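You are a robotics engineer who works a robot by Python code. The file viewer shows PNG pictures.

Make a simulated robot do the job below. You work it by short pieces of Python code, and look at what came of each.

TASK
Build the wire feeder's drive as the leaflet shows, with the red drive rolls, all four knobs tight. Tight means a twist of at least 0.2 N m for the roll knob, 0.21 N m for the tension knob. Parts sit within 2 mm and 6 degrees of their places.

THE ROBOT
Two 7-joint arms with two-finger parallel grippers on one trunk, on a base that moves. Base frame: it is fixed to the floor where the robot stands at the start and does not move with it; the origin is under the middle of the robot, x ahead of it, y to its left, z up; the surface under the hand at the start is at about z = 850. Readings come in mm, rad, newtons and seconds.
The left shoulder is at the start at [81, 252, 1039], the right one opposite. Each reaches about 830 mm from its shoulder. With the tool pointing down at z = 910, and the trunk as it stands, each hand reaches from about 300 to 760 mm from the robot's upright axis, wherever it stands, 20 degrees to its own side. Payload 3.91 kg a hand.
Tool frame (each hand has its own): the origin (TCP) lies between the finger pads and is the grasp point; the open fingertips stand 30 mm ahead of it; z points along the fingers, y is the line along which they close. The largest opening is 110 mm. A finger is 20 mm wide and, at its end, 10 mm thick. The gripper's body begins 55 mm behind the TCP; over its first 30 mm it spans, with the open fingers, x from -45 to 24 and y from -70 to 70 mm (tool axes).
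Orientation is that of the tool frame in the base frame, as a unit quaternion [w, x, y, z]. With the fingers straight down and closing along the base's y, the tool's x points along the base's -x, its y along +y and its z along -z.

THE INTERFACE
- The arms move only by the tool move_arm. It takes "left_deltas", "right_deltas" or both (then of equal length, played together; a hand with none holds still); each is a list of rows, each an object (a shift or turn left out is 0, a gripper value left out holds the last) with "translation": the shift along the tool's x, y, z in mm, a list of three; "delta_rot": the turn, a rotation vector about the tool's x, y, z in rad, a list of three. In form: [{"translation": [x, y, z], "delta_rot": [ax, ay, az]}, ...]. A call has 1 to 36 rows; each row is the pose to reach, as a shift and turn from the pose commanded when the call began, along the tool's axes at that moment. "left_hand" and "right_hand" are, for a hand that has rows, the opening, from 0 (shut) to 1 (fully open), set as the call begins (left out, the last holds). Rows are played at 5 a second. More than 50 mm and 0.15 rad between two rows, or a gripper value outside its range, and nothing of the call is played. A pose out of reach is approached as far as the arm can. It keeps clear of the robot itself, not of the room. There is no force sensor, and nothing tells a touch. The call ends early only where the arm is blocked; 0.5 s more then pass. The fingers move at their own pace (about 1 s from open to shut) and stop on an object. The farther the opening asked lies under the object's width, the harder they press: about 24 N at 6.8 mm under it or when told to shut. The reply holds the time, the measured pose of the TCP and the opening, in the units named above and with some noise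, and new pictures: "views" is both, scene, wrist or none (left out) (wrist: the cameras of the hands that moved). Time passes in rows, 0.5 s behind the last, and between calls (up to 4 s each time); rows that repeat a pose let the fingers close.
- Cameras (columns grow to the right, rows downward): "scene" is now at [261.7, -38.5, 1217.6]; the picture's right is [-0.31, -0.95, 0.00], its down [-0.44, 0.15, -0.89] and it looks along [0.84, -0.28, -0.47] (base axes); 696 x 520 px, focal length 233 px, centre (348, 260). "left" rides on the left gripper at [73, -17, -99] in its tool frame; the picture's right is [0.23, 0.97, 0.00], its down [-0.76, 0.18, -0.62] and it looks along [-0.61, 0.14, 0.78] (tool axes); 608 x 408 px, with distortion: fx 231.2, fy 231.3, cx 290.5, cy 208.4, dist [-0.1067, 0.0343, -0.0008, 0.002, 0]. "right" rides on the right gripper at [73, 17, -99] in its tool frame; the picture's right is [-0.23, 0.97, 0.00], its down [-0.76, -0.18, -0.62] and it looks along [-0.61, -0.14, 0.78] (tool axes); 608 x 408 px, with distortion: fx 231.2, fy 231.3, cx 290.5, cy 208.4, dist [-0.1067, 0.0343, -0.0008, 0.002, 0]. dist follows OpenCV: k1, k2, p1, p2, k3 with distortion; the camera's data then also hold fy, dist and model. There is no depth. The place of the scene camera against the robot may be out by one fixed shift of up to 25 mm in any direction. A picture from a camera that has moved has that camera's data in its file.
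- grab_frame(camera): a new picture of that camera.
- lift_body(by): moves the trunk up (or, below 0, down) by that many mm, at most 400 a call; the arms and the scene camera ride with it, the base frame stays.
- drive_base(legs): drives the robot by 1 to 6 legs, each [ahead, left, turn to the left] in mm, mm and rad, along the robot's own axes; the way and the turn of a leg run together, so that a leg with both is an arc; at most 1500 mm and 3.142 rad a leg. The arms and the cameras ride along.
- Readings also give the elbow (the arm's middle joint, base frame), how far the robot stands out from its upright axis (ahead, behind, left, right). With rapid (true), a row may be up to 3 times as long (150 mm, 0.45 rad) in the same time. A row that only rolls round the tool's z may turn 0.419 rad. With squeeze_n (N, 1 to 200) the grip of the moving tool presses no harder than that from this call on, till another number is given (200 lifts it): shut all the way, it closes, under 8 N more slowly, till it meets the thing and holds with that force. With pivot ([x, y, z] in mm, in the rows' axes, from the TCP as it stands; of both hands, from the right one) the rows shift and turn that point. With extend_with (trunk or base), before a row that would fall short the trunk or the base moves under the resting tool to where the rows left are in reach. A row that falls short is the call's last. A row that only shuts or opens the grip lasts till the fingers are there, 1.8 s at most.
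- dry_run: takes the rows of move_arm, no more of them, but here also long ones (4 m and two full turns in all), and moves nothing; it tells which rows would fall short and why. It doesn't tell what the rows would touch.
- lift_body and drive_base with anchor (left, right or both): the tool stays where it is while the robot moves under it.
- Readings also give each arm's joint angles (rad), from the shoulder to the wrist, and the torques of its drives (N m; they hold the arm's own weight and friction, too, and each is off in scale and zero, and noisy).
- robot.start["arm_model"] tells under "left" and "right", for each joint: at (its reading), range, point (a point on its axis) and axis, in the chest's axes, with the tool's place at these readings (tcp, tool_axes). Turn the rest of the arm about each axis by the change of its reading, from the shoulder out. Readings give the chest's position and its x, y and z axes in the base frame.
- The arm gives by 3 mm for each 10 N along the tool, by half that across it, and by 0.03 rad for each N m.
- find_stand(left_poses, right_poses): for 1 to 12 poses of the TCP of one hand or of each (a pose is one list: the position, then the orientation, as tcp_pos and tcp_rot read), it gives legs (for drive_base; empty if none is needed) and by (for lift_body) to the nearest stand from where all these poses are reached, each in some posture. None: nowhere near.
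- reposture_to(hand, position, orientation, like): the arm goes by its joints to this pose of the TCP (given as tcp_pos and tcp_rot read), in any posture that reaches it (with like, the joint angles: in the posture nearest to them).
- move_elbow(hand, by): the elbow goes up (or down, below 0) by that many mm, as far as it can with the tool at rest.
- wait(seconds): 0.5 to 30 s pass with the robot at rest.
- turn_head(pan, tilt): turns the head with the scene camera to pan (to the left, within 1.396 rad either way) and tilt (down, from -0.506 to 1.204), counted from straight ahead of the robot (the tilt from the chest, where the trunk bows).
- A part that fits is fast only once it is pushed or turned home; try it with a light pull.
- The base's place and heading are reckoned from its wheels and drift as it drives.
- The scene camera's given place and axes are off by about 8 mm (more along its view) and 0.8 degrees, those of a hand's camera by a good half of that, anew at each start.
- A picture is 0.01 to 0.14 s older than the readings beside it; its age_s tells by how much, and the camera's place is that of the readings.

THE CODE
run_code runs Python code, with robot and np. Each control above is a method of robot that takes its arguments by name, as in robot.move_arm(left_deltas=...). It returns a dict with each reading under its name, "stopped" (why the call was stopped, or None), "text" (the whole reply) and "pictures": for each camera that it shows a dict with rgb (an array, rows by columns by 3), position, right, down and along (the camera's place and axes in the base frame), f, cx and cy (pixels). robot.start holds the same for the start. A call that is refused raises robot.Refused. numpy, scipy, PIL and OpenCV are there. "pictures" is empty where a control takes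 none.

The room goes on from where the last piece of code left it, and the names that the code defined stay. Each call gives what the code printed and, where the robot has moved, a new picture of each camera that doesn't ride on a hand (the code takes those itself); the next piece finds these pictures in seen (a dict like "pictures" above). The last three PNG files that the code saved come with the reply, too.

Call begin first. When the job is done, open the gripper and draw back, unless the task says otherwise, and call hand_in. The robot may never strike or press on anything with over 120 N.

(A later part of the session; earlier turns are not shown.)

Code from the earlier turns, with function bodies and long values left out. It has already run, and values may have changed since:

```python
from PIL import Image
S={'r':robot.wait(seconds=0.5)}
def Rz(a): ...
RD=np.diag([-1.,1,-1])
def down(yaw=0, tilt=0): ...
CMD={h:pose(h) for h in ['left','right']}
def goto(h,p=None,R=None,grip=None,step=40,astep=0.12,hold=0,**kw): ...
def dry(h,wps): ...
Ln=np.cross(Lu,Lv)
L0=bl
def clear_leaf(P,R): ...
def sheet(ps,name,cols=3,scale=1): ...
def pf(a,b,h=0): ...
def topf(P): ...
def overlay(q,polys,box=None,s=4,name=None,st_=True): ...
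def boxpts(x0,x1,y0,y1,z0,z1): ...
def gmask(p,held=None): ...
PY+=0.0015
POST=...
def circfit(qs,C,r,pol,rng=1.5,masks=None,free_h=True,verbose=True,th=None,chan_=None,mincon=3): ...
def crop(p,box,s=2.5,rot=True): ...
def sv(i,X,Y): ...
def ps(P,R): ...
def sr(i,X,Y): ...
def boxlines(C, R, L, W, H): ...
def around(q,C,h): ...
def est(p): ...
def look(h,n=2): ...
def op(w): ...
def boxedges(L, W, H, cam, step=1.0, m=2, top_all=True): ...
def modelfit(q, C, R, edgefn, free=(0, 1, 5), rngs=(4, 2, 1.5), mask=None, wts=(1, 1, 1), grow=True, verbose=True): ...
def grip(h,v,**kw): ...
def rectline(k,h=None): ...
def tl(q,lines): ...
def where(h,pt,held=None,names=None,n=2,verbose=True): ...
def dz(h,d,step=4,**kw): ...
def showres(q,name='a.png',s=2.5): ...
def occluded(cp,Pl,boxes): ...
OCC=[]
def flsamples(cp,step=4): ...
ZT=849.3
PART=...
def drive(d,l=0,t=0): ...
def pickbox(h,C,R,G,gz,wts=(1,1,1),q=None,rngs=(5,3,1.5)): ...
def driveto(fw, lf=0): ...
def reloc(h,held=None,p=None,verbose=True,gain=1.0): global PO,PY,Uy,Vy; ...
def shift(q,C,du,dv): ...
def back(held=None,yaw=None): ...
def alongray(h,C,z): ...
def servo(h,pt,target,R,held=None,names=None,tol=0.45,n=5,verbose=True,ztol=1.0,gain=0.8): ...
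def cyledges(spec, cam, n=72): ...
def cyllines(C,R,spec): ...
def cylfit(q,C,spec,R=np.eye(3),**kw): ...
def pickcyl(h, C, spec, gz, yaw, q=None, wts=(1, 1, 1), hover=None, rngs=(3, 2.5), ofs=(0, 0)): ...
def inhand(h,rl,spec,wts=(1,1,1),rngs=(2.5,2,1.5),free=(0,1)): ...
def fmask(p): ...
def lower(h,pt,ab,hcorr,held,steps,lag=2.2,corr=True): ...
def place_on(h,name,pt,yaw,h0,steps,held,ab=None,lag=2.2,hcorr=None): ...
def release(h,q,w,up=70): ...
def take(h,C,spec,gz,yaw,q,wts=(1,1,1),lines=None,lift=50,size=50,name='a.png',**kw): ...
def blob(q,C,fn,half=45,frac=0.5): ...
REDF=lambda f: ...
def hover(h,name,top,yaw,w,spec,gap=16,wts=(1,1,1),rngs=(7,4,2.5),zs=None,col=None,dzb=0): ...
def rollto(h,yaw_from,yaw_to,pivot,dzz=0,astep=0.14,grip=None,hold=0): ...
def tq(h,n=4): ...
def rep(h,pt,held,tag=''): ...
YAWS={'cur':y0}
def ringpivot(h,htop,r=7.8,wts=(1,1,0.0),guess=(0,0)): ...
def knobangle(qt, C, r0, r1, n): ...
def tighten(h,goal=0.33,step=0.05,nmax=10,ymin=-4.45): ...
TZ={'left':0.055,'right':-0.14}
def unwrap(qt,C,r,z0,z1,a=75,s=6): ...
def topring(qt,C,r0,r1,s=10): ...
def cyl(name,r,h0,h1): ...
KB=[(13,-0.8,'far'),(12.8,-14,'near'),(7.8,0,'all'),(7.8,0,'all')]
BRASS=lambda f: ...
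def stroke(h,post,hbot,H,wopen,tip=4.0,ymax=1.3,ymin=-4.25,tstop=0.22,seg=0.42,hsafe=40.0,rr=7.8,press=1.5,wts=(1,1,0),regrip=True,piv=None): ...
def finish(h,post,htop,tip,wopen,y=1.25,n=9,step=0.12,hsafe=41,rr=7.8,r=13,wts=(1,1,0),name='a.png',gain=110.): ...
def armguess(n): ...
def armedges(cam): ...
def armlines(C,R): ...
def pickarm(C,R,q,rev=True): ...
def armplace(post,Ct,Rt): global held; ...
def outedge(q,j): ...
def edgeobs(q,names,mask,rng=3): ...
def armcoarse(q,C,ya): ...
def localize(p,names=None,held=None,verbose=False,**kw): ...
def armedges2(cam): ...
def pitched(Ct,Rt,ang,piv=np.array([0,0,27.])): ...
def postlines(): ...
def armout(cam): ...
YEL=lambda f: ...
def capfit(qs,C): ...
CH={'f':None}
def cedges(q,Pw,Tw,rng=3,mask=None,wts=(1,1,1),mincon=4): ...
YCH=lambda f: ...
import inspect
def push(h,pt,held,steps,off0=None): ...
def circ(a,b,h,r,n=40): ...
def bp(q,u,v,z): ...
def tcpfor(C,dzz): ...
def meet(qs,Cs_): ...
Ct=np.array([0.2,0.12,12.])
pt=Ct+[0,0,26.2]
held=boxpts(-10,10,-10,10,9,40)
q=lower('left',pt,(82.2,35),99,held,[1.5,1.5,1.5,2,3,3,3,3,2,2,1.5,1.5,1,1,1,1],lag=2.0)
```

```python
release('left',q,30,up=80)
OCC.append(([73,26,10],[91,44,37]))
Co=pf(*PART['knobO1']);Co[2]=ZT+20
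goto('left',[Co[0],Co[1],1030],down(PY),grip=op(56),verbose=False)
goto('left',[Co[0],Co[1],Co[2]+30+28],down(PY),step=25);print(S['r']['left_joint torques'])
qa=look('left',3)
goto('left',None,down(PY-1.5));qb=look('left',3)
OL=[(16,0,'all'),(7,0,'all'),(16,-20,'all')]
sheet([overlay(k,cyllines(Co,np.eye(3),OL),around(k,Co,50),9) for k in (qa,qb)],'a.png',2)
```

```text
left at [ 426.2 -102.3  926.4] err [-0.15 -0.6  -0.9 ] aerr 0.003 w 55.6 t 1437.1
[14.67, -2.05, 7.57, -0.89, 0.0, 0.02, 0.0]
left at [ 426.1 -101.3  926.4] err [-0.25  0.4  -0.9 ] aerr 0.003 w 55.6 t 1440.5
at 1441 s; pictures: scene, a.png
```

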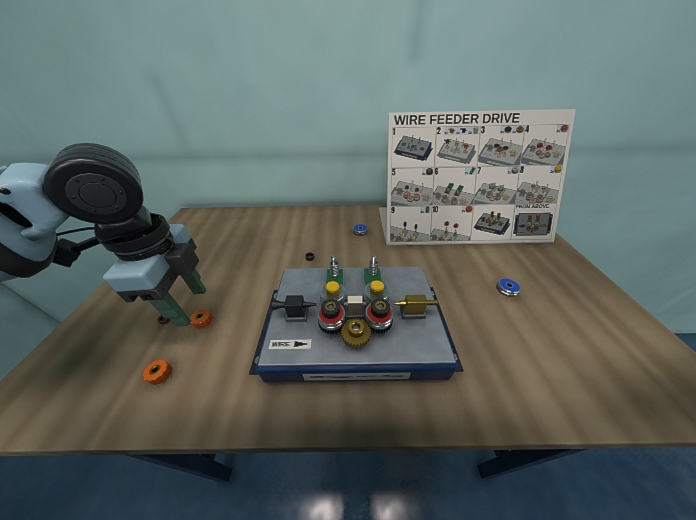

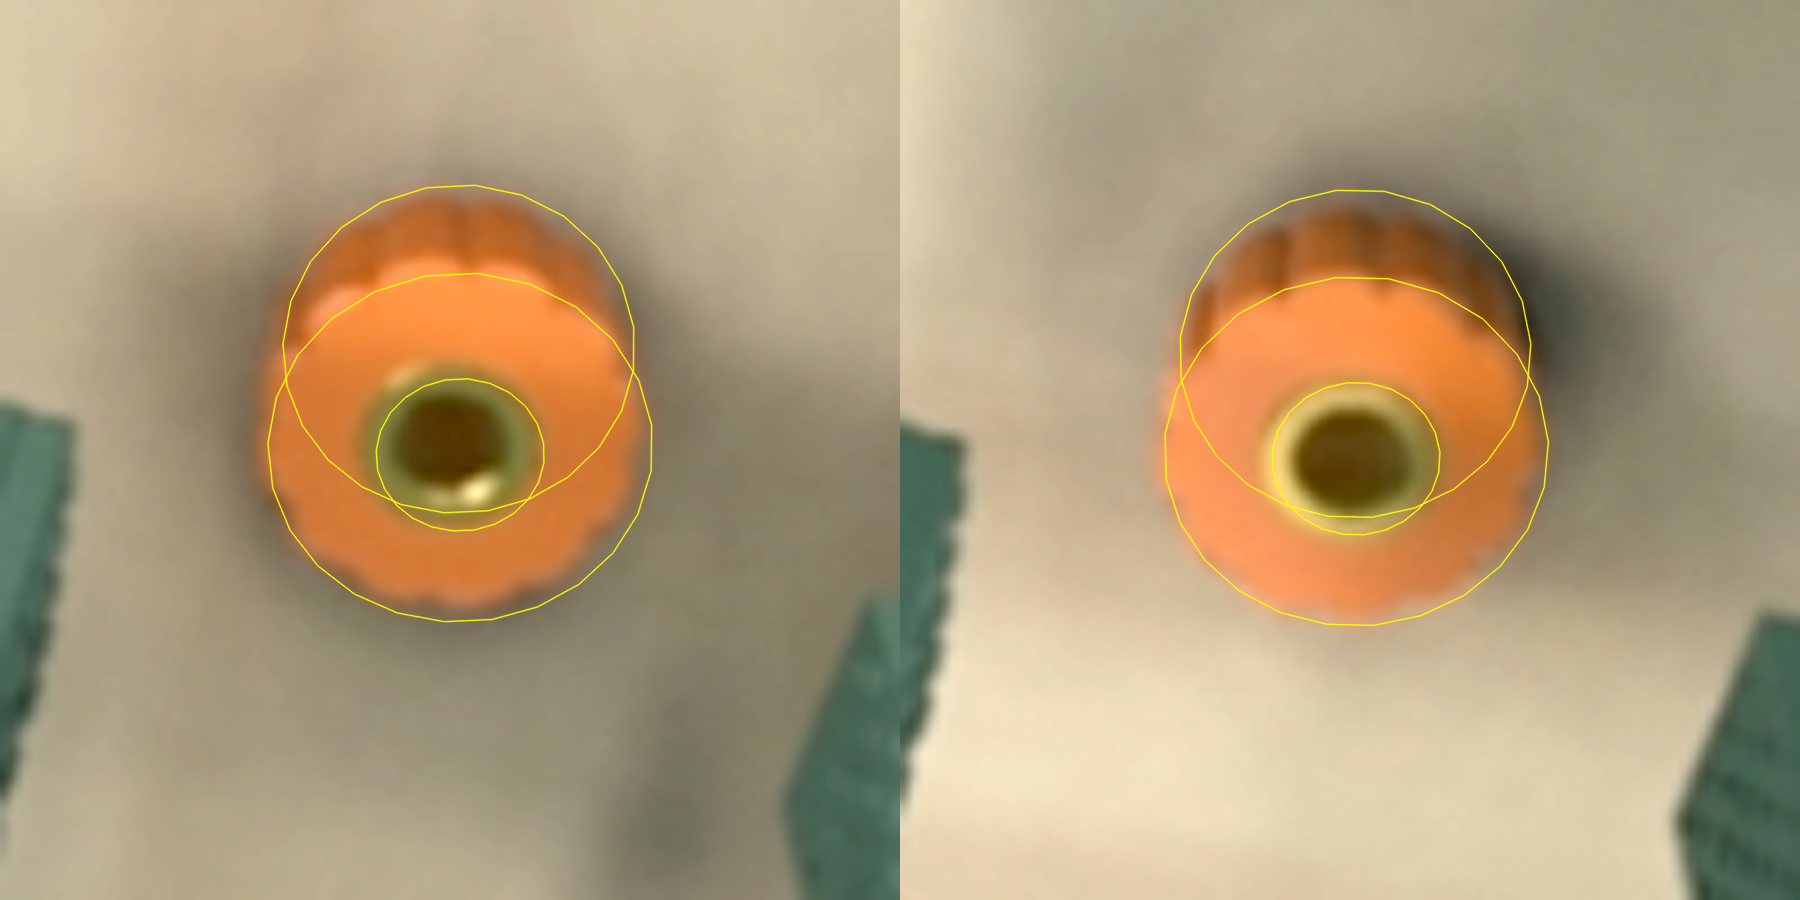

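```python
print(KB)
OS=[(4.8,0,'all'),(15.8,0,'far')]
Ca=cylfit(qa,shift(qa,Co,-1,-1),OS,mask=gmask(qa),rngs=(2,1.5),wts=(1,0.3,0));Cb=cylfit(qb,Co,OS,mask=gmask(qb),rngs=(2,1.5),wts=(1,0.3,0))
Cm=meet([qa,qb],[Ca,Cb]);print(Cm,Cm[2]-ZT)
# third view, from the opposite side of the first
goto('left',None,down(PY-3.0));qc=look('left',3);Cc=cylfit(qc,Cm,OS,mask=gmask(qc),rngs=(2.5,2,1.5),wts=(1,0.3,0))
Cm=meet([qa,qb,qc],[Ca,Cb,Cc]);print(Cm,Cm[2]-ZT)
goto('left',None,down(PY),verbose=False)
goto('left',[Cm[0]+10,Cm[1]-95,ZT+62],down(PY),step=25)
qd=look('left',3)
OL=[(16,0,'all'),(7.5,0,'all'),(16,ZT-Cm[2],'all')]
sheet([overlay(k,cyllines(Cm,np.eye(3),OL),around(k,Cm,50),9) for k in (qc,qd)],'a.png',2)
```

```text
[(13, -0.8, 'far'), (12.8, -14, 'near'), (7.8, 0, 'all'), (7.8, 0, 'all')]
fit [ 425.07 -102.65  869.3 ] yaw 0.000 mad 0.24 n 77 bias -0.33
fit [ 425.9  -101.88  869.3 ] yaw 0.000 mad 0.22 n 77 bias -0.06
[ 425.96 -102.62  867.65] 18.34828098708283
left at [ 426.2 -101.5  927.9] err [-0.15  0.2   0.6 ] aerr 0.000 w 55.6 t 1443.9
fit [ 426.33 -102.18  867.65] yaw 0.000 mad 0.38 n 51 bias 0.94
[ 426.08 -102.51  867.41] 18.109281601488192
left at [ 436.8 -197.7  909.6] err [ 0.72 -0.19 -1.7 ] aerr 0.005 w 55.6 t 1451.4
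at 1452 s; pictures: scene, a.png
```

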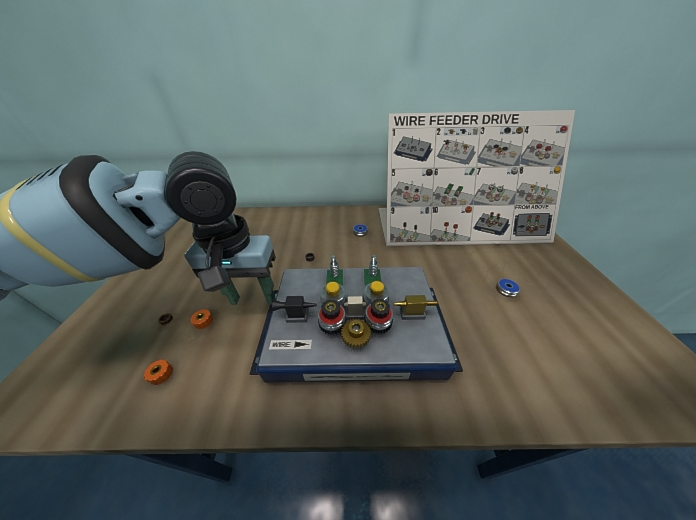

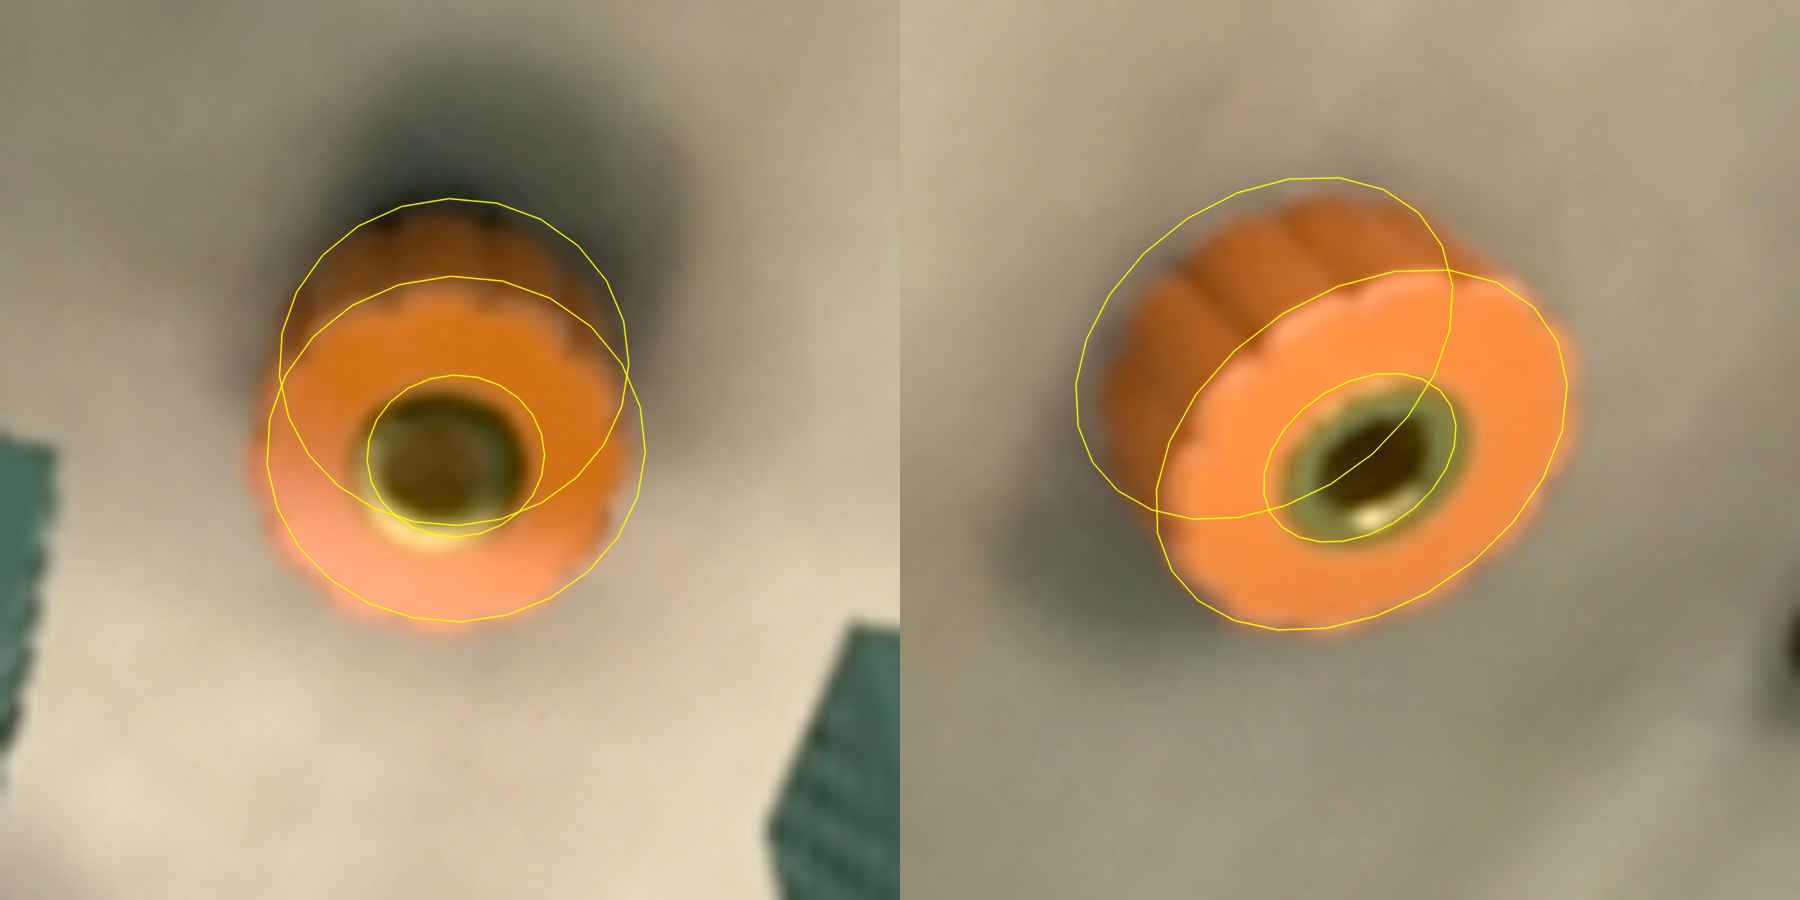

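```python
goto('left',CMD['left'][0]+[0,15,25],verbose=False)
Co=Cm.copy();Co[2]=ZT+20
goto('left',[Co[0],Co[1],Co[2]+30+18],down(PY),grip=op(52),step=30,verbose=False)
OS=[(15.7,0,'far'),(7.6,0,'all'),(7.6,0,'all'),(15.7,-16,'near')];OW=(1,-1,0)
q=look('left');Co=cylfit(q,Co,OS,mask=gmask(q),wts=OW,rngs=(3,2,1.5))
Ct=take('left',Co,OS,ZT+36,PY,q,wts=OW,size=50);print(Ct)
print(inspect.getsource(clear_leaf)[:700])
```

```text
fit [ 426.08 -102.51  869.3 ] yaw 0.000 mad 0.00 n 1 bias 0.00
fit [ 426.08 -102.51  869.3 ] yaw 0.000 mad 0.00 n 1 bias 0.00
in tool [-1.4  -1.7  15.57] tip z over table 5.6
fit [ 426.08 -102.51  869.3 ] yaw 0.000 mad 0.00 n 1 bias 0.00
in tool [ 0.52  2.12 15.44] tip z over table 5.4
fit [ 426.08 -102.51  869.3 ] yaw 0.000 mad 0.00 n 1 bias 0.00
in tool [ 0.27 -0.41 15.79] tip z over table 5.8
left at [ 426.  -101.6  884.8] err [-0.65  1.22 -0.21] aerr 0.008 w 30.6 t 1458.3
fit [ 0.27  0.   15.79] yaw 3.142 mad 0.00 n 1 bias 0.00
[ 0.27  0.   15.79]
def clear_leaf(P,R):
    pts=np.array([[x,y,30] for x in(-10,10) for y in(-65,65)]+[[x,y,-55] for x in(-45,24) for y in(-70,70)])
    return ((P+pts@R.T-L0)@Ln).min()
at 1460 s; pictures: scene, a.png
```

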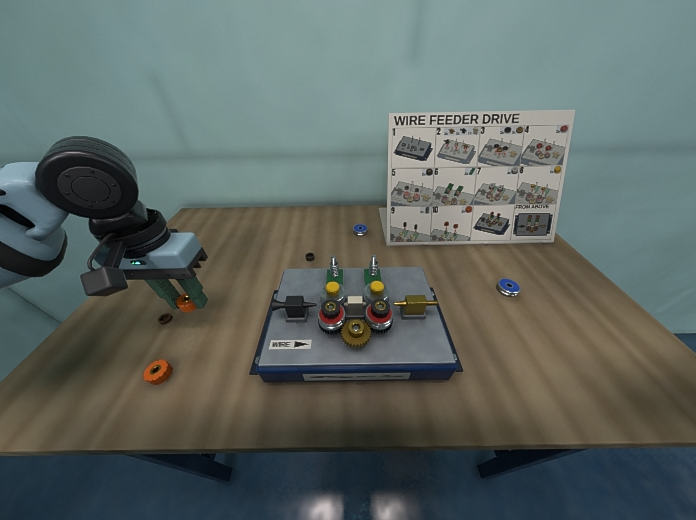

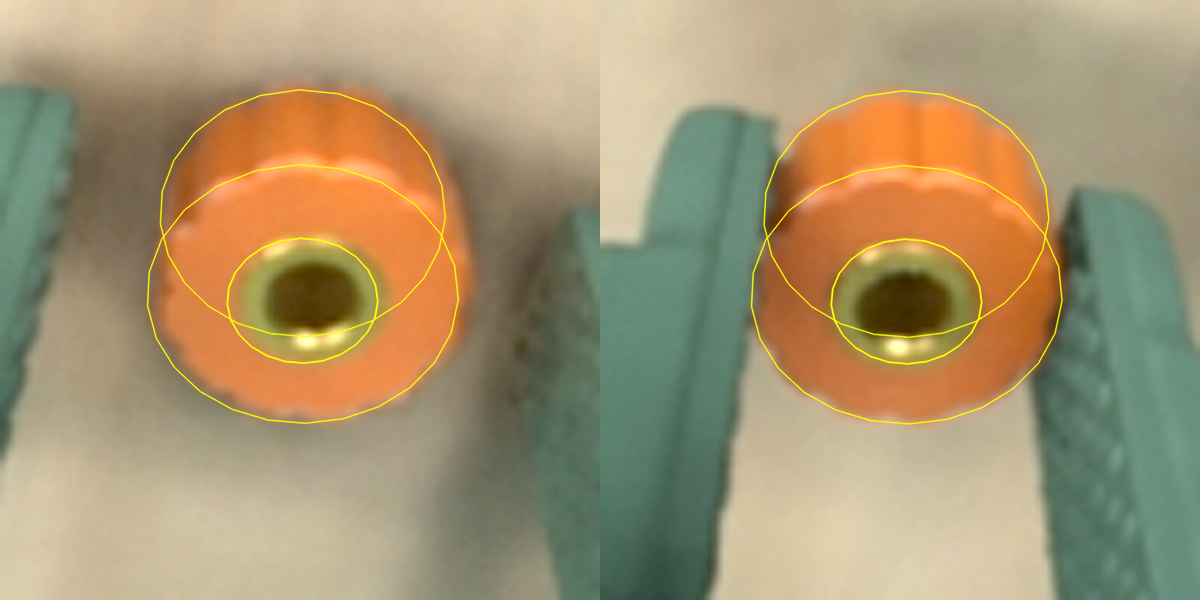

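```python
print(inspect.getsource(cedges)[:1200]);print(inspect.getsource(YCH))
def OCH(im):
    im=np.asarray(im).astype(np.float32);return 300*(im[...,0]-im[...,1])/(im[...,0]+im[...,1]+10)
CH['f']=OCH
OS=[(15.7,0,'far'),(7.2,0,'all'),(7.2,0,'all'),(15.7,-15,'near')]
qt,Ct=inhand('left',np.array([0,0,15.8]),OS);print(Ct)
qt2,C_=ringpivot('left',topf(CMD['left'][0])[2]-15.8,7.2);print(C_)
overlay(qt,cyllines(Ct,RD,OS),around(qt,Ct,45),9,'a.png')
print(topf(L0),Rz(PY).T@Ln)
```

```text
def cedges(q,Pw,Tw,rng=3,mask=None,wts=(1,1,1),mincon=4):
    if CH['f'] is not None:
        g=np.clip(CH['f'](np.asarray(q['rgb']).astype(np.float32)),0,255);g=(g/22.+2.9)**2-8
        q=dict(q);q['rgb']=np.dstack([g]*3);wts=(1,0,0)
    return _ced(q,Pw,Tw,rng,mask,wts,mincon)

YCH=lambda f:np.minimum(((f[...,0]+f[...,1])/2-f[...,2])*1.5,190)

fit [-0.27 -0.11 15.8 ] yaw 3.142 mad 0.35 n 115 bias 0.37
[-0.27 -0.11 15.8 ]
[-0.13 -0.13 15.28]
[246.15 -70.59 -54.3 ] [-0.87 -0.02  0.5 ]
at 1461 s; pictures: scene, a.png
```

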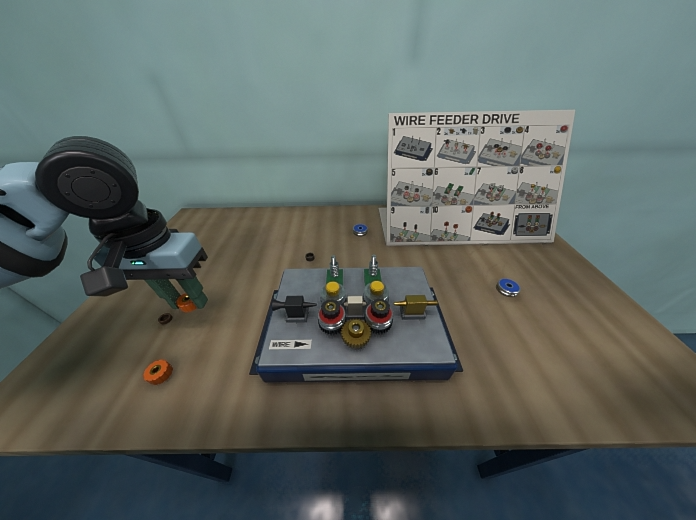

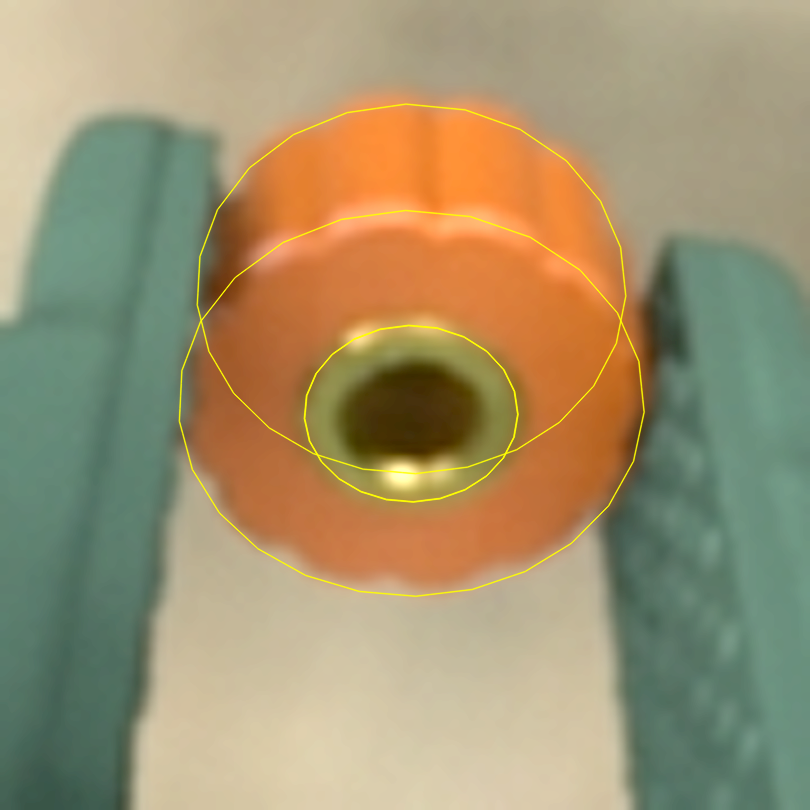

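```python
Ct=np.array([-0.1,0.05,15.8]);pt=Ct+[0,0,20];held=boxpts(-18,18,-18,18,13,37)
dz('left',100)
goto('left',pf(-10,50,135),down(PY),verbose=False);reloc('left',held,gain=0.7)
goto('left',pf(82.2,35,110),down(PY),verbose=False)
for nm in('stL','stR'):
    P=pf(*POST[nm][:2],72)
    print(nm);dry('left',[(P,down(PY+y)) for y in (0,1.3,0,-1.5,-3,-4.25)])
q=place_on('left','stL',pt,PY,58.5,[1.5,1.5,1.5,1.5,1.5,1.5,1.5,1.5,1.5,1.5,1.5,1.5,1.5,1.5],held,hcorr=55,lag=1.8)
overlay(q,postlines(),(200,100,400,300),5,'a.png')
```

```text
reloc shift [-0.69  0.12 -0.29] rot [-0.06 -0.04 -0.04] n 213 / 225 mad 0.09
stL
every row is in reach
stR
every row is in reach
 servo e [ 0.91 -0.08 -2.81] rot [-0.01  0.05 -0.16] n 52 / 70 vis-read [-1.34  0.13  0.93]
 servo e [-0.37  0.2  -0.83] rot [-0.08  0.09 -0.03] n 53 / 71 vis-read [-0.8   0.03 -0.07]
 at [82.56 34.97 57.8 ] lag -0.1 tq 19.16 7.36 -0.07 -0.07 0.1
 at [82.5  34.91 56.18] lag -0.2 tq 19.13 7.39 -0.01 -0.06 0.0
 at [81.76 34.51 54.75] lag -0.1 tq 19.24 7.2 -0.03 -0.06 0.01
 at [81.34 34.79 53.51] lag 0.2 tq 19.26 7.57 0.03 -0.07 0.05
 at [82.41 35.07 51.42] lag -0.4 tq 19.39 7.43 0.0 -0.01 0.11
 at [82.7  34.67 50.36] lag 0.0 tq 19.54 7.46 -0.02 -0.05 0.0
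 at [82.62 34.79 48.75] lag -0.1 tq 19.18 7.69 -0.03 -0.1 0.03
 at [82.77 34.95 46.58] lag -0.8 tq 19.98 7.72 0.02 -0.06 0.03
 at [82.74 34.74 45.15] lag -0.7 tq 19.14 7.57 -0.02 -0.07 0.06
 at [82.22 34.71 43.95] lag -0.4 tq 18.99 7.63 0.36 0.32 0.06
 at [82.41 35.07 42.98] lag 0.1 tq 18.59 7.47 0.18 0.18 0.01
 at [82.4  35.09 42.97] lag 1.6 tq 17.01 6.41 0.25 0.15 0.08
 at [82.4  35.1  42.97] lag 3.1 tq 16.75 5.71 0.21 0.11 0.01
at 1486 s; pictures: scene, a.png
```

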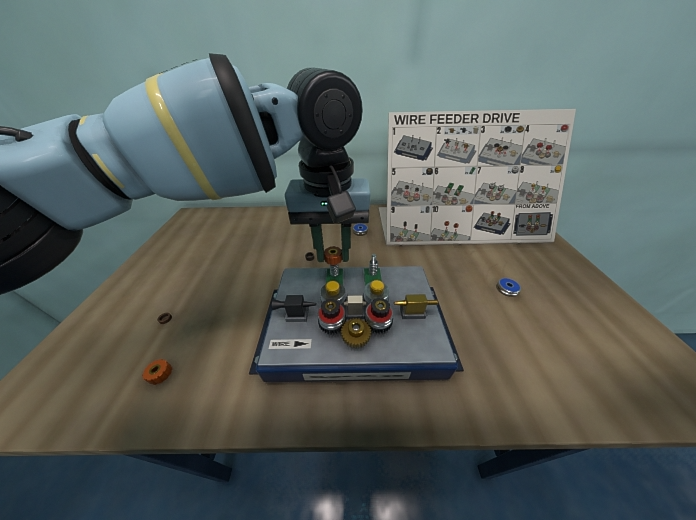

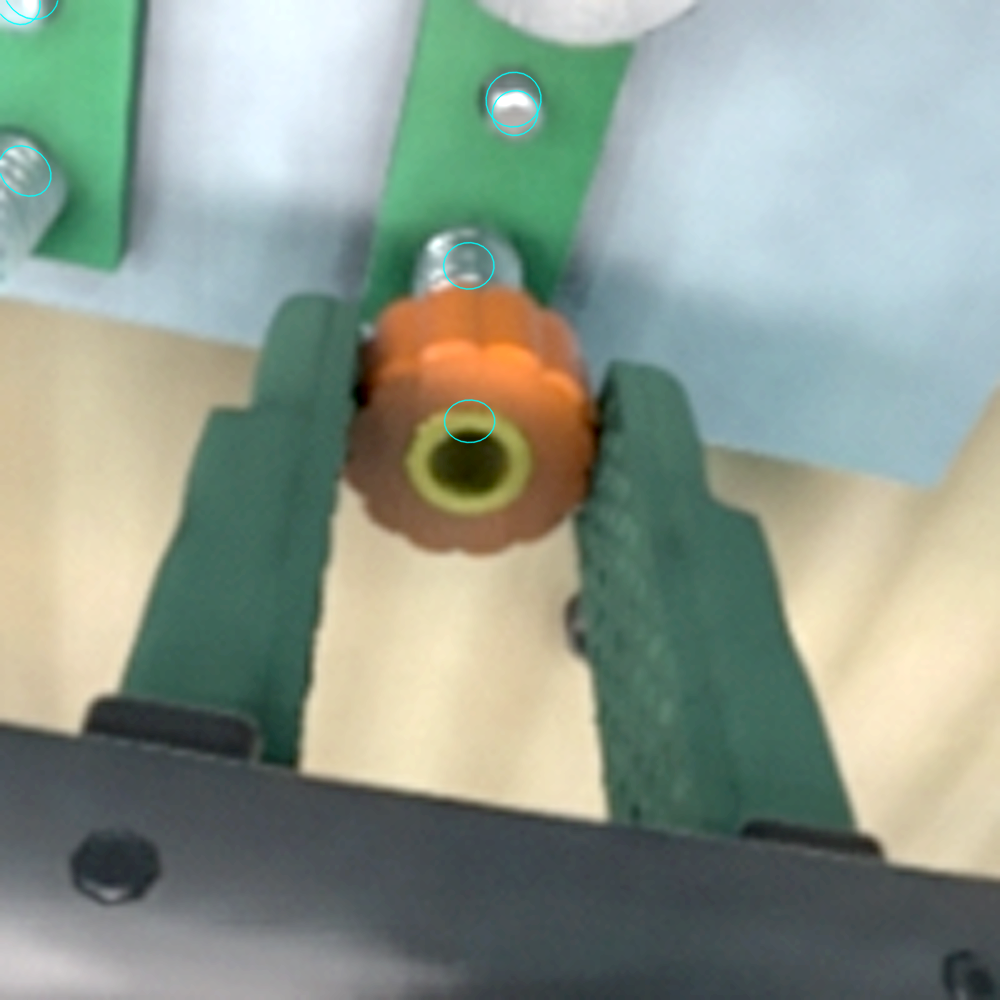

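```python
YAWS.update(cur=0,zoff=q['a'][2]-q['c'][2]-q['lag'])
dz('left',1.2)
an,t,ims=stroke('left','stL',43.0,20,44,tip=5.8,rr=7.2,regrip=False,piv=np.array([-0.1,0,30.]))
print(S['r']['left_joint angles'],S['r']['left_joint torques'])
q=where('left',pt,held);print(q['n'])
sheet([overlay(k,[],around(k,Ct,60),5) for k in ims],'a.png',2)
```

```text
stroke: ring [ 0.08 -0.1  14.86] e0 0 w 30.5 turned 4.25 sank 0.3 tip h 47.5 tq [-0.06 -0.07  0.02 -0.03 -0.04  0.   -0.08 -0.03 -0.04  0.02 -0.04]
[2.208, 0.25, -1.325, 1.405, 1.593, -1.833, -3.005] [17.45, -0.17, 6.24, 0.2, 0.47, -0.65, 0.02]
 vis [81.69 34.98 41.26] read [82.25 35.49 41.78] cmd [82.44 34.99 39.54] w 30.5 tq [17.48, 0.67, 5.99, 0.86, 0.38, -0.58, 0.05]
38
at 1498 s; pictures: scene, a.png
```

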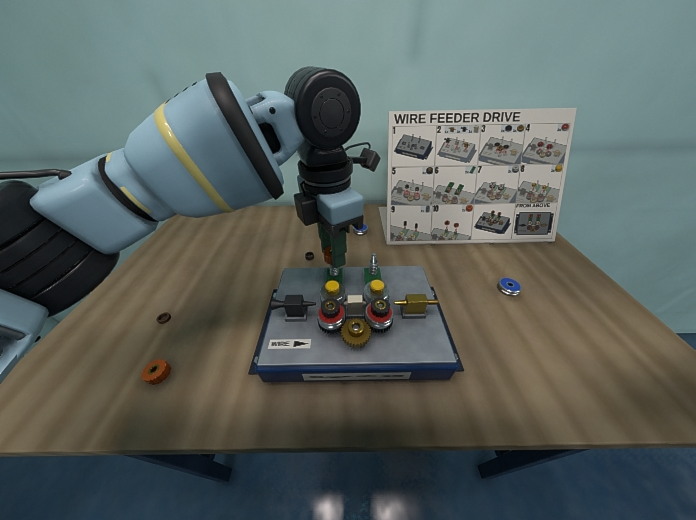

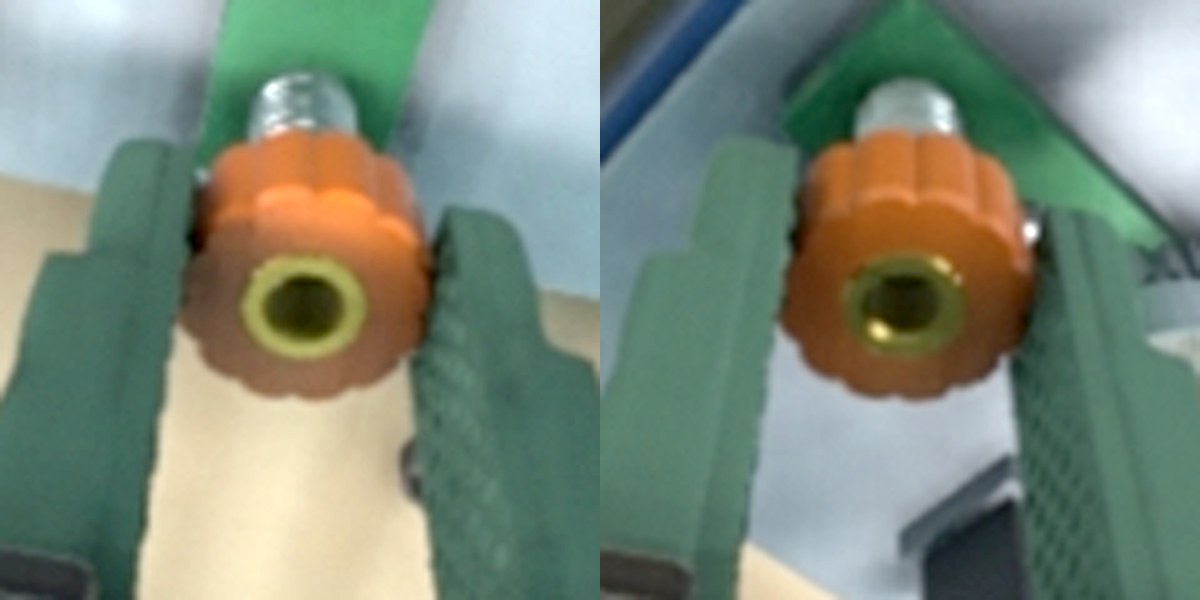

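```python
src=inspect.getsource(stroke).replace("q['n']>80","q['n']>40").replace('def stroke(','def strokeO(')
exec(src)
tot=4.25
def run(post,n,h0,tstop=0.17):
    global tot
    out=[]
    for i in range(n):
        hb=max(34.5,h0-tot*1.27/(2*np.pi))
        an,t,ims=strokeO('left',post,hb,20,44,tip=5.8,rr=7.2,ymax=1.5,ymin=-4.05,tstop=tstop,hsafe=39.5)
        tot+=an;out+=ims;print('  hb %.1f tot turns %.2f'%(hb,tot/2/np.pi),'q7',S['r']['left_joint angles'][6],'tq',S['r']['left_joint torques'])
        if an<5.5: break
    sheet([overlay(k,[],around(k,Ct,55),4) for k in out],'a.png',4)
run('stL',3,43.0)
```

```text
stroke: ring [-0.16 -0.03 15.67] e0 [1.2  0.55] w 30.4 turned 5.55 sank 0.8 tip h 47.0 tq [-0.04 -0.07 -0.01 -0.03 -0.01 -0.07 -0.01 -0.07 -0.03 -0.08 -0.07 -0.01  0.06 -0.04]
  hb 42.1 tot turns 1.56 q7 -2.819 tq [17.95, 0.08, 5.97, 0.34, 0.04, -0.09, 0.0]
stroke: ring [ 0.45 -0.01 16.54] e0 [ 0.23 -0.31] w 30.5 turned 5.55 sank 2.1 tip h 45.5 tq [-0.04 -0.07 -0.08 -0.1   0.03 -0.04 -0.11  0.03 -0.03 -0.07 -0.07  0.03 -0.04 -0.11]
  hb 41.0 tot turns 2.44 q7 -2.82 tq [16.92, 0.08, 5.09, -0.47, -0.38, 0.27, -0.03]
stroke: ring [ 0.16 -0.07 15.56] e0 [0.24 0.36] w 31.1 turned 5.55 sank 1.4 tip h 44.1 tq [-0.04 -0.06 -0.1  -0.11 -0.07 -0.06 -0.04 -0.   -0.04 -0.08 -0.06 -0.06 -0.06 -0.07]
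  hb 39.9 tot turns 3.33 q7 -2.815 tq [16.71, 0.05, 5.89, 0.38, 0.12, 0.0, 0.06]
at 1583 s; pictures: scene, a.png
```

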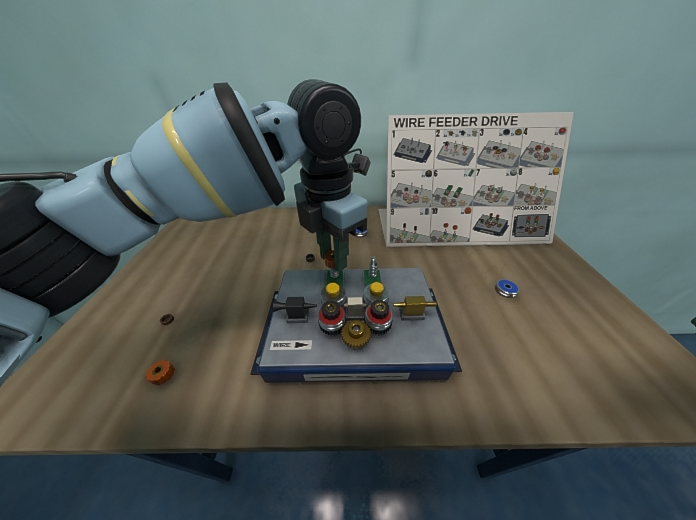

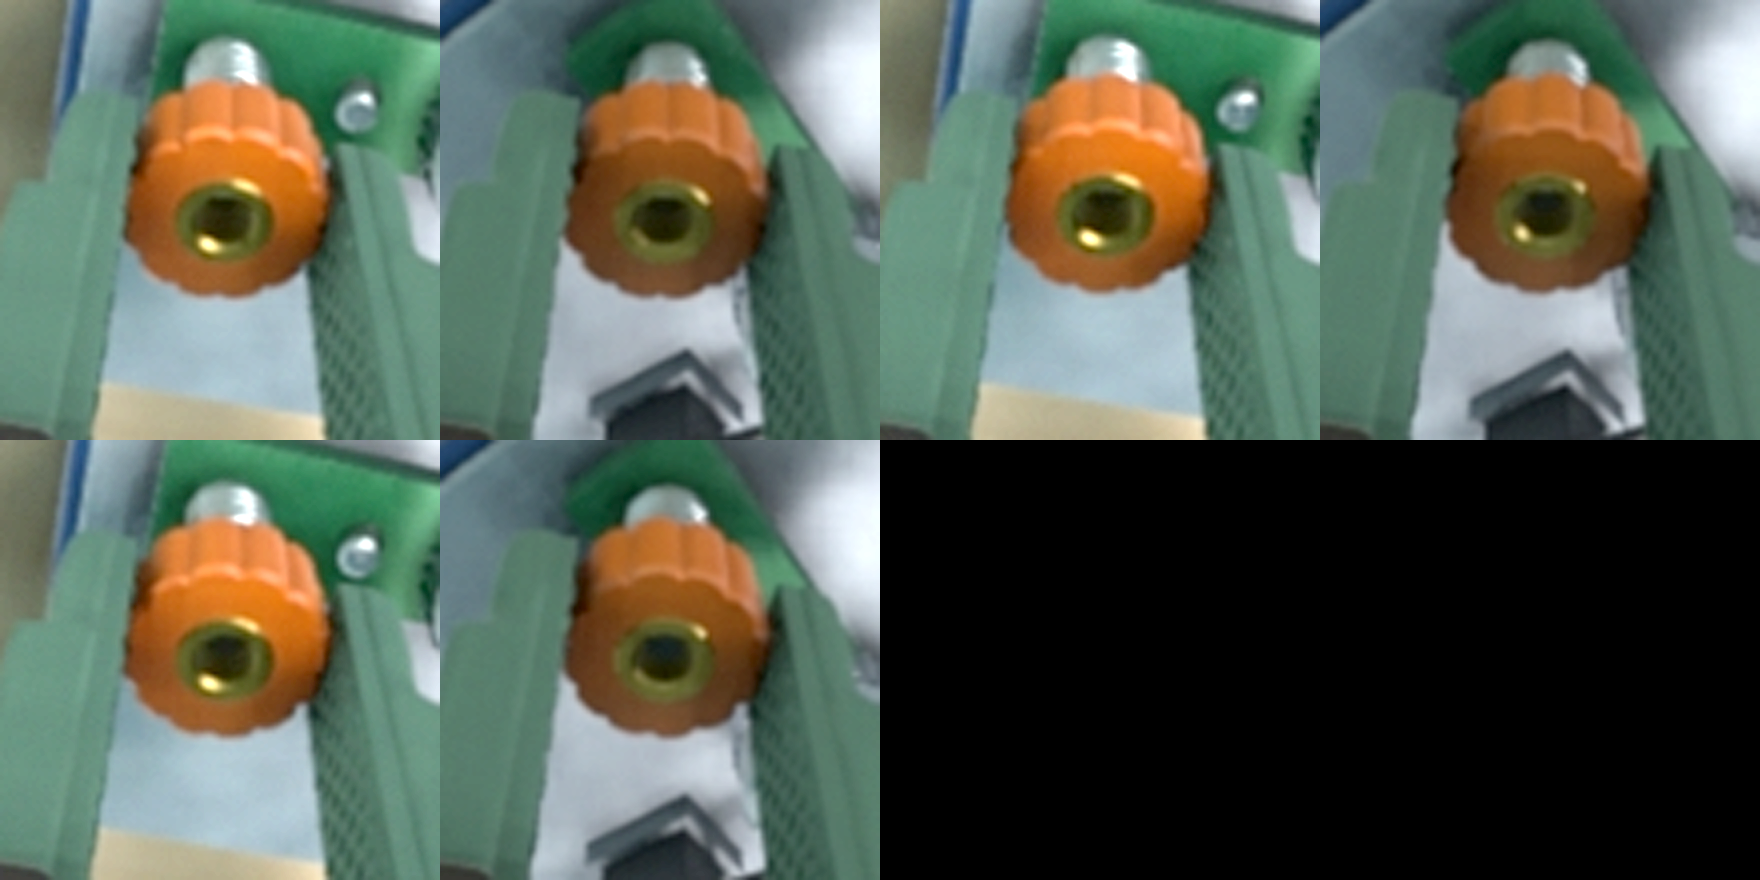

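```python
run('stL',4,43.0)
```

```text
stroke: ring [ 0.28 -0.03 15.99] e0 [-0.34  0.15] w 30.2 turned 4.20 sank 2.0 tip h 42.7 tq [-0.03 -0.04 -0.11 -0.04 -0.04 -0.03 -0.04 -0.07 -0.08 -0.18]
  hb 38.8 tot turns 3.99 q7 -1.459 tq [17.69, 0.06, 6.04, -0.11, -0.24, 0.3, -0.08]
at 1607 s; pictures: scene, a.png
```

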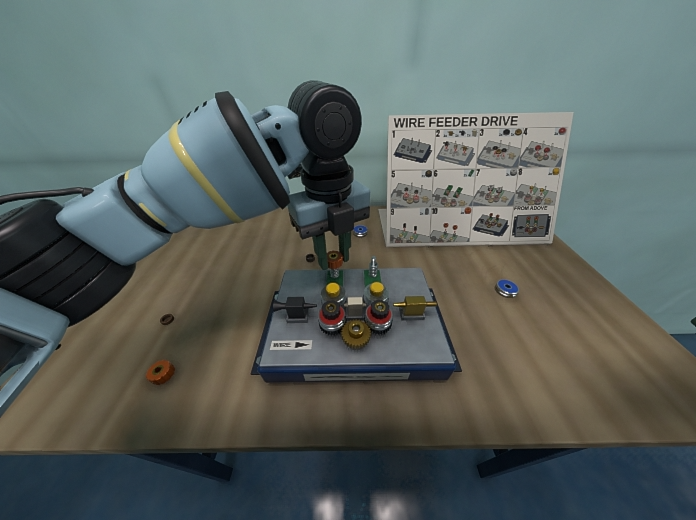

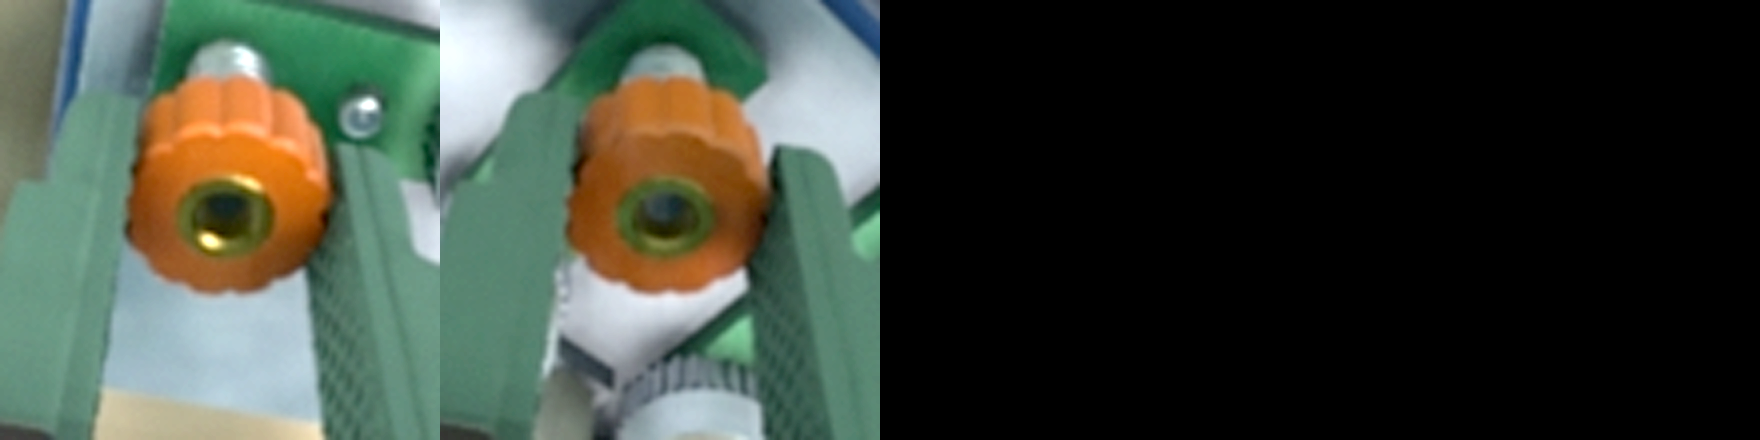

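```python
def creep(n,step=0.1,tmax=0.38,htop=57.5,name='a.png'):
    global tot
    h='left';y=YAWS['cur'];piv=YAWS['piv'];rows=[];ts=[];hi=0
    qt,C=ringpivot(h,htop,7.2);rows.append(topring(qt,C,12.5,18.5)[:55])
    for i in range(n):
        if y-step<-4.1: print('end of range');break
        r_=rollto(h,y,y-step,piv,dzz=-step*0.2);y-=step;tot+=step;ts.append(r_[h+'_joint torques'][6]-TZ[h])
        qt,C=ringpivot(h,htop,7.2);rows.append(topring(qt,C,12.5,18.5)[:55])
        if abs(ts[-1])>tmax:
            hi+=1
            if hi>=2: break
    YAWS.update(cur=y);print('tq',np.array(ts),'y',y,'w',r_[h+'_gripper_width'],'turns %.2f'%(tot/2/np.pi),r_[h+'_joint torques'])
    Image.fromarray(np.vstack(rows).astype(np.uint8)).resize((1440,55*len(rows))).save(name)
creep(12)
```

```text
tq [-0.17 -0.17 -0.12 -0.26 -0.18 -0.2  -0.21 -0.23 -0.28 -0.26 -0.28 -0.34] y -3.900000000000001 w 30.2 turns 4.19 [17.89, -0.24, 6.65, 0.23, 0.02, -0.14, -0.28]
at 1620 s; pictures: scene, a.png
```

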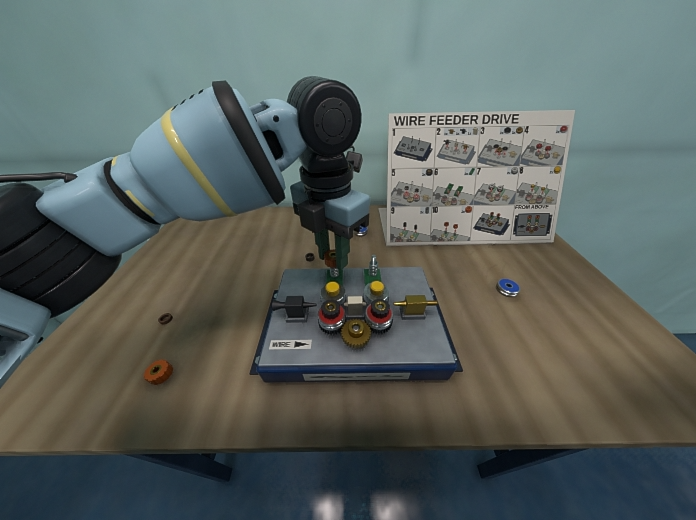

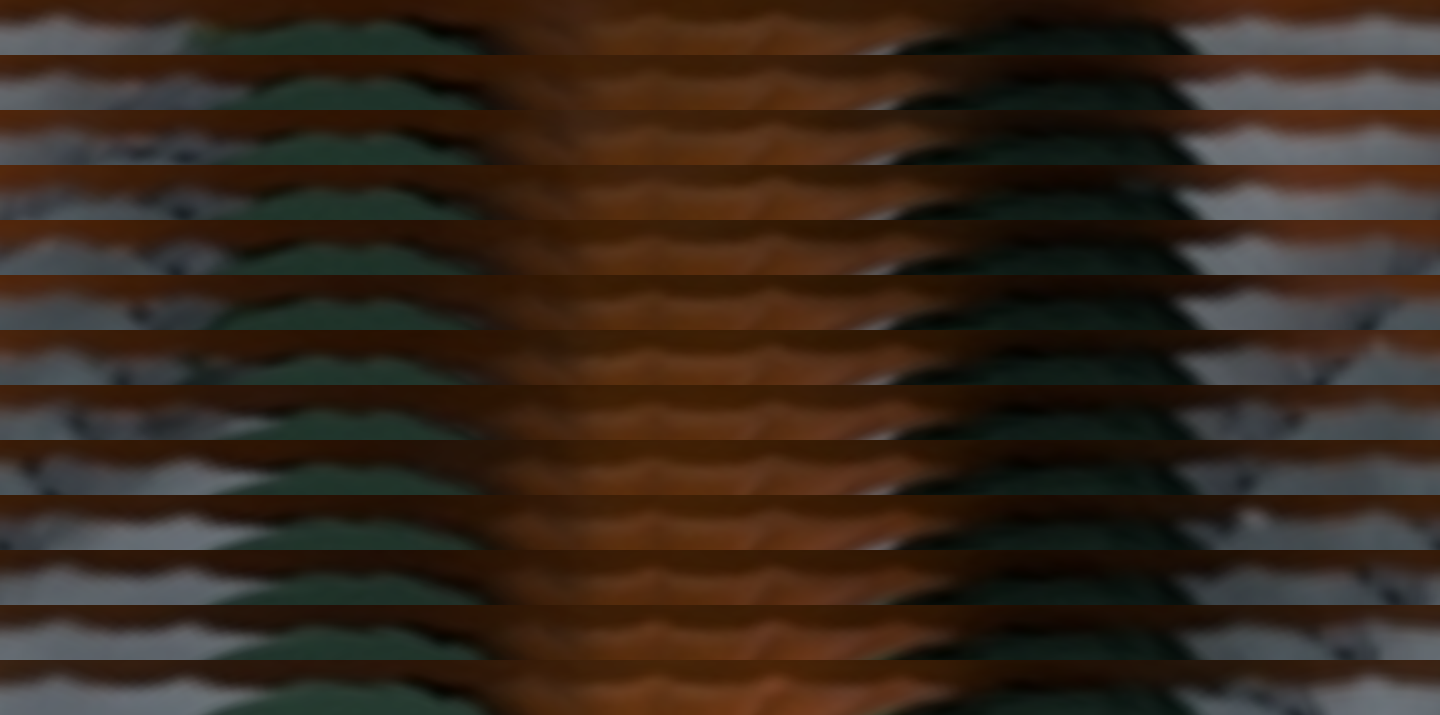

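```python
def regrip(post,tip,y=0.3,wopen=44):
    h='left';a,b=POST[post][:2];ax=np.array([0,0,30.])
    q=look(h,1);zoff=q['T'][0][2]-CMD[h][0][2]
    if abs(zoff-YAWS['zoff'])>0.8: dz(h,zoff-YAWS['zoff'])
    grip(h,op(wopen),verbose=False)
    rollto(h,YAWS['cur'],-0.6,ax);q=where(h,ax,held);e=np.array([a,b,tip])-q['a'];e[:2]=np.clip(0.6*e[:2],-1,1)
    rollto(h,-0.6,y,ax);goto(h,CMD[h][0]+Rz(PY)@e,verbose=False);grip(h,0,verbose=False)
    qt,C=ringpivot(h,tip+14.2,7.2);YAWS.update(cur=y,piv=np.array([np.clip(C[0],-2,2),0,30]));print('ring',C,'rest tq',S['r'][h+'_joint torques'])
regrip('stL',42.5)
creep(14,tmax=0.40,htop=56.7)
```

```text
vis [81.23 34.76 43.76] read [81.14 35.18 43.23] cmd [82.66 35.12 43.97] w 44.3 tq [19.13, 0.47, 7.13, 0.17, -0.04, -0.05, 0.07]
ring [-0.45  0.07 15.58] rest tq [18.65, 1.69, 6.84, 0.4, 0.38, -0.85, 0.04]
tq [-0.24 -0.35 -0.33 -0.34 -0.34 -0.35 -0.42 -0.47] y -0.5 w 30.0 turns 4.31 [18.74, -0.26, 7.62, 0.57, -0.02, -0.1, -0.42]
at 1640 s; pictures: scene, a.png
```

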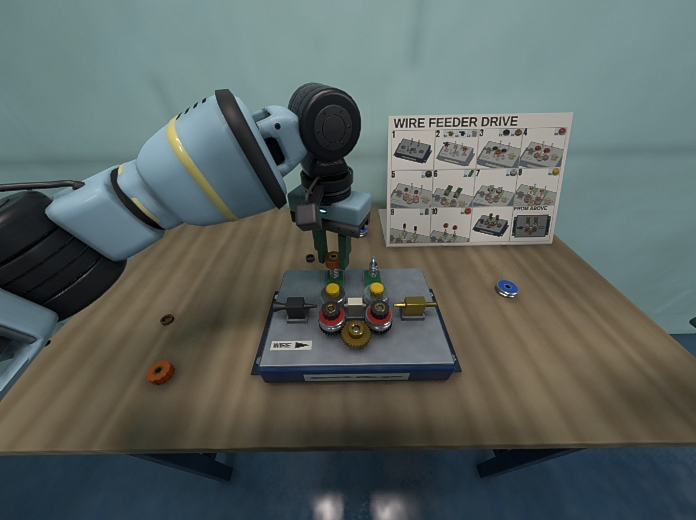

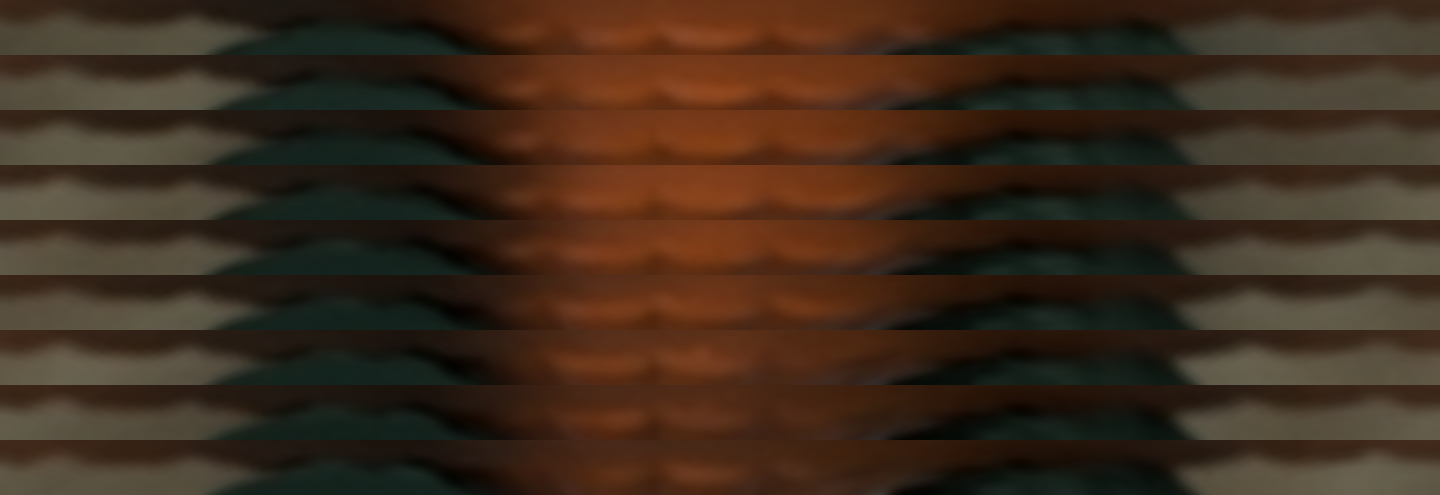

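```python
grip('left',op(46));dz('left',30,step=10);dz('left',45,step=25)
OCC.append(([66,19,36],[98,51,58]))
goto('left',None,down(PY),verbose=False)
OS=[(15.7,0,'far'),(7.4,0,'all'),(7.4,0,'all'),(15.7,-16,'near')]
q,Co=hover('left','knobO2',20,PY,52,OS,rngs=(7,4,2.5),gap=20)
print(S['r']['left_joint torques'])
overlay(q,cyllines(Co,np.eye(3),OS),around(q,Co,70),6,'a.png')
```

```text
left at [ 444.3 -350.1  976.1] err [-0.26  0.07 -0.75] aerr 0.063 w 46.2 t 1640.8
fit [335.99 -64.07 869.3 ] yaw 0.000 mad 0.28 n 145 bias -0.16
shift from map [-0.19  0.61  0.  ]
[11.02, 0.03, 6.7, -1.14, 0.02, -0.11, 0.1]
at 1649 s; pictures: scene, a.png
```

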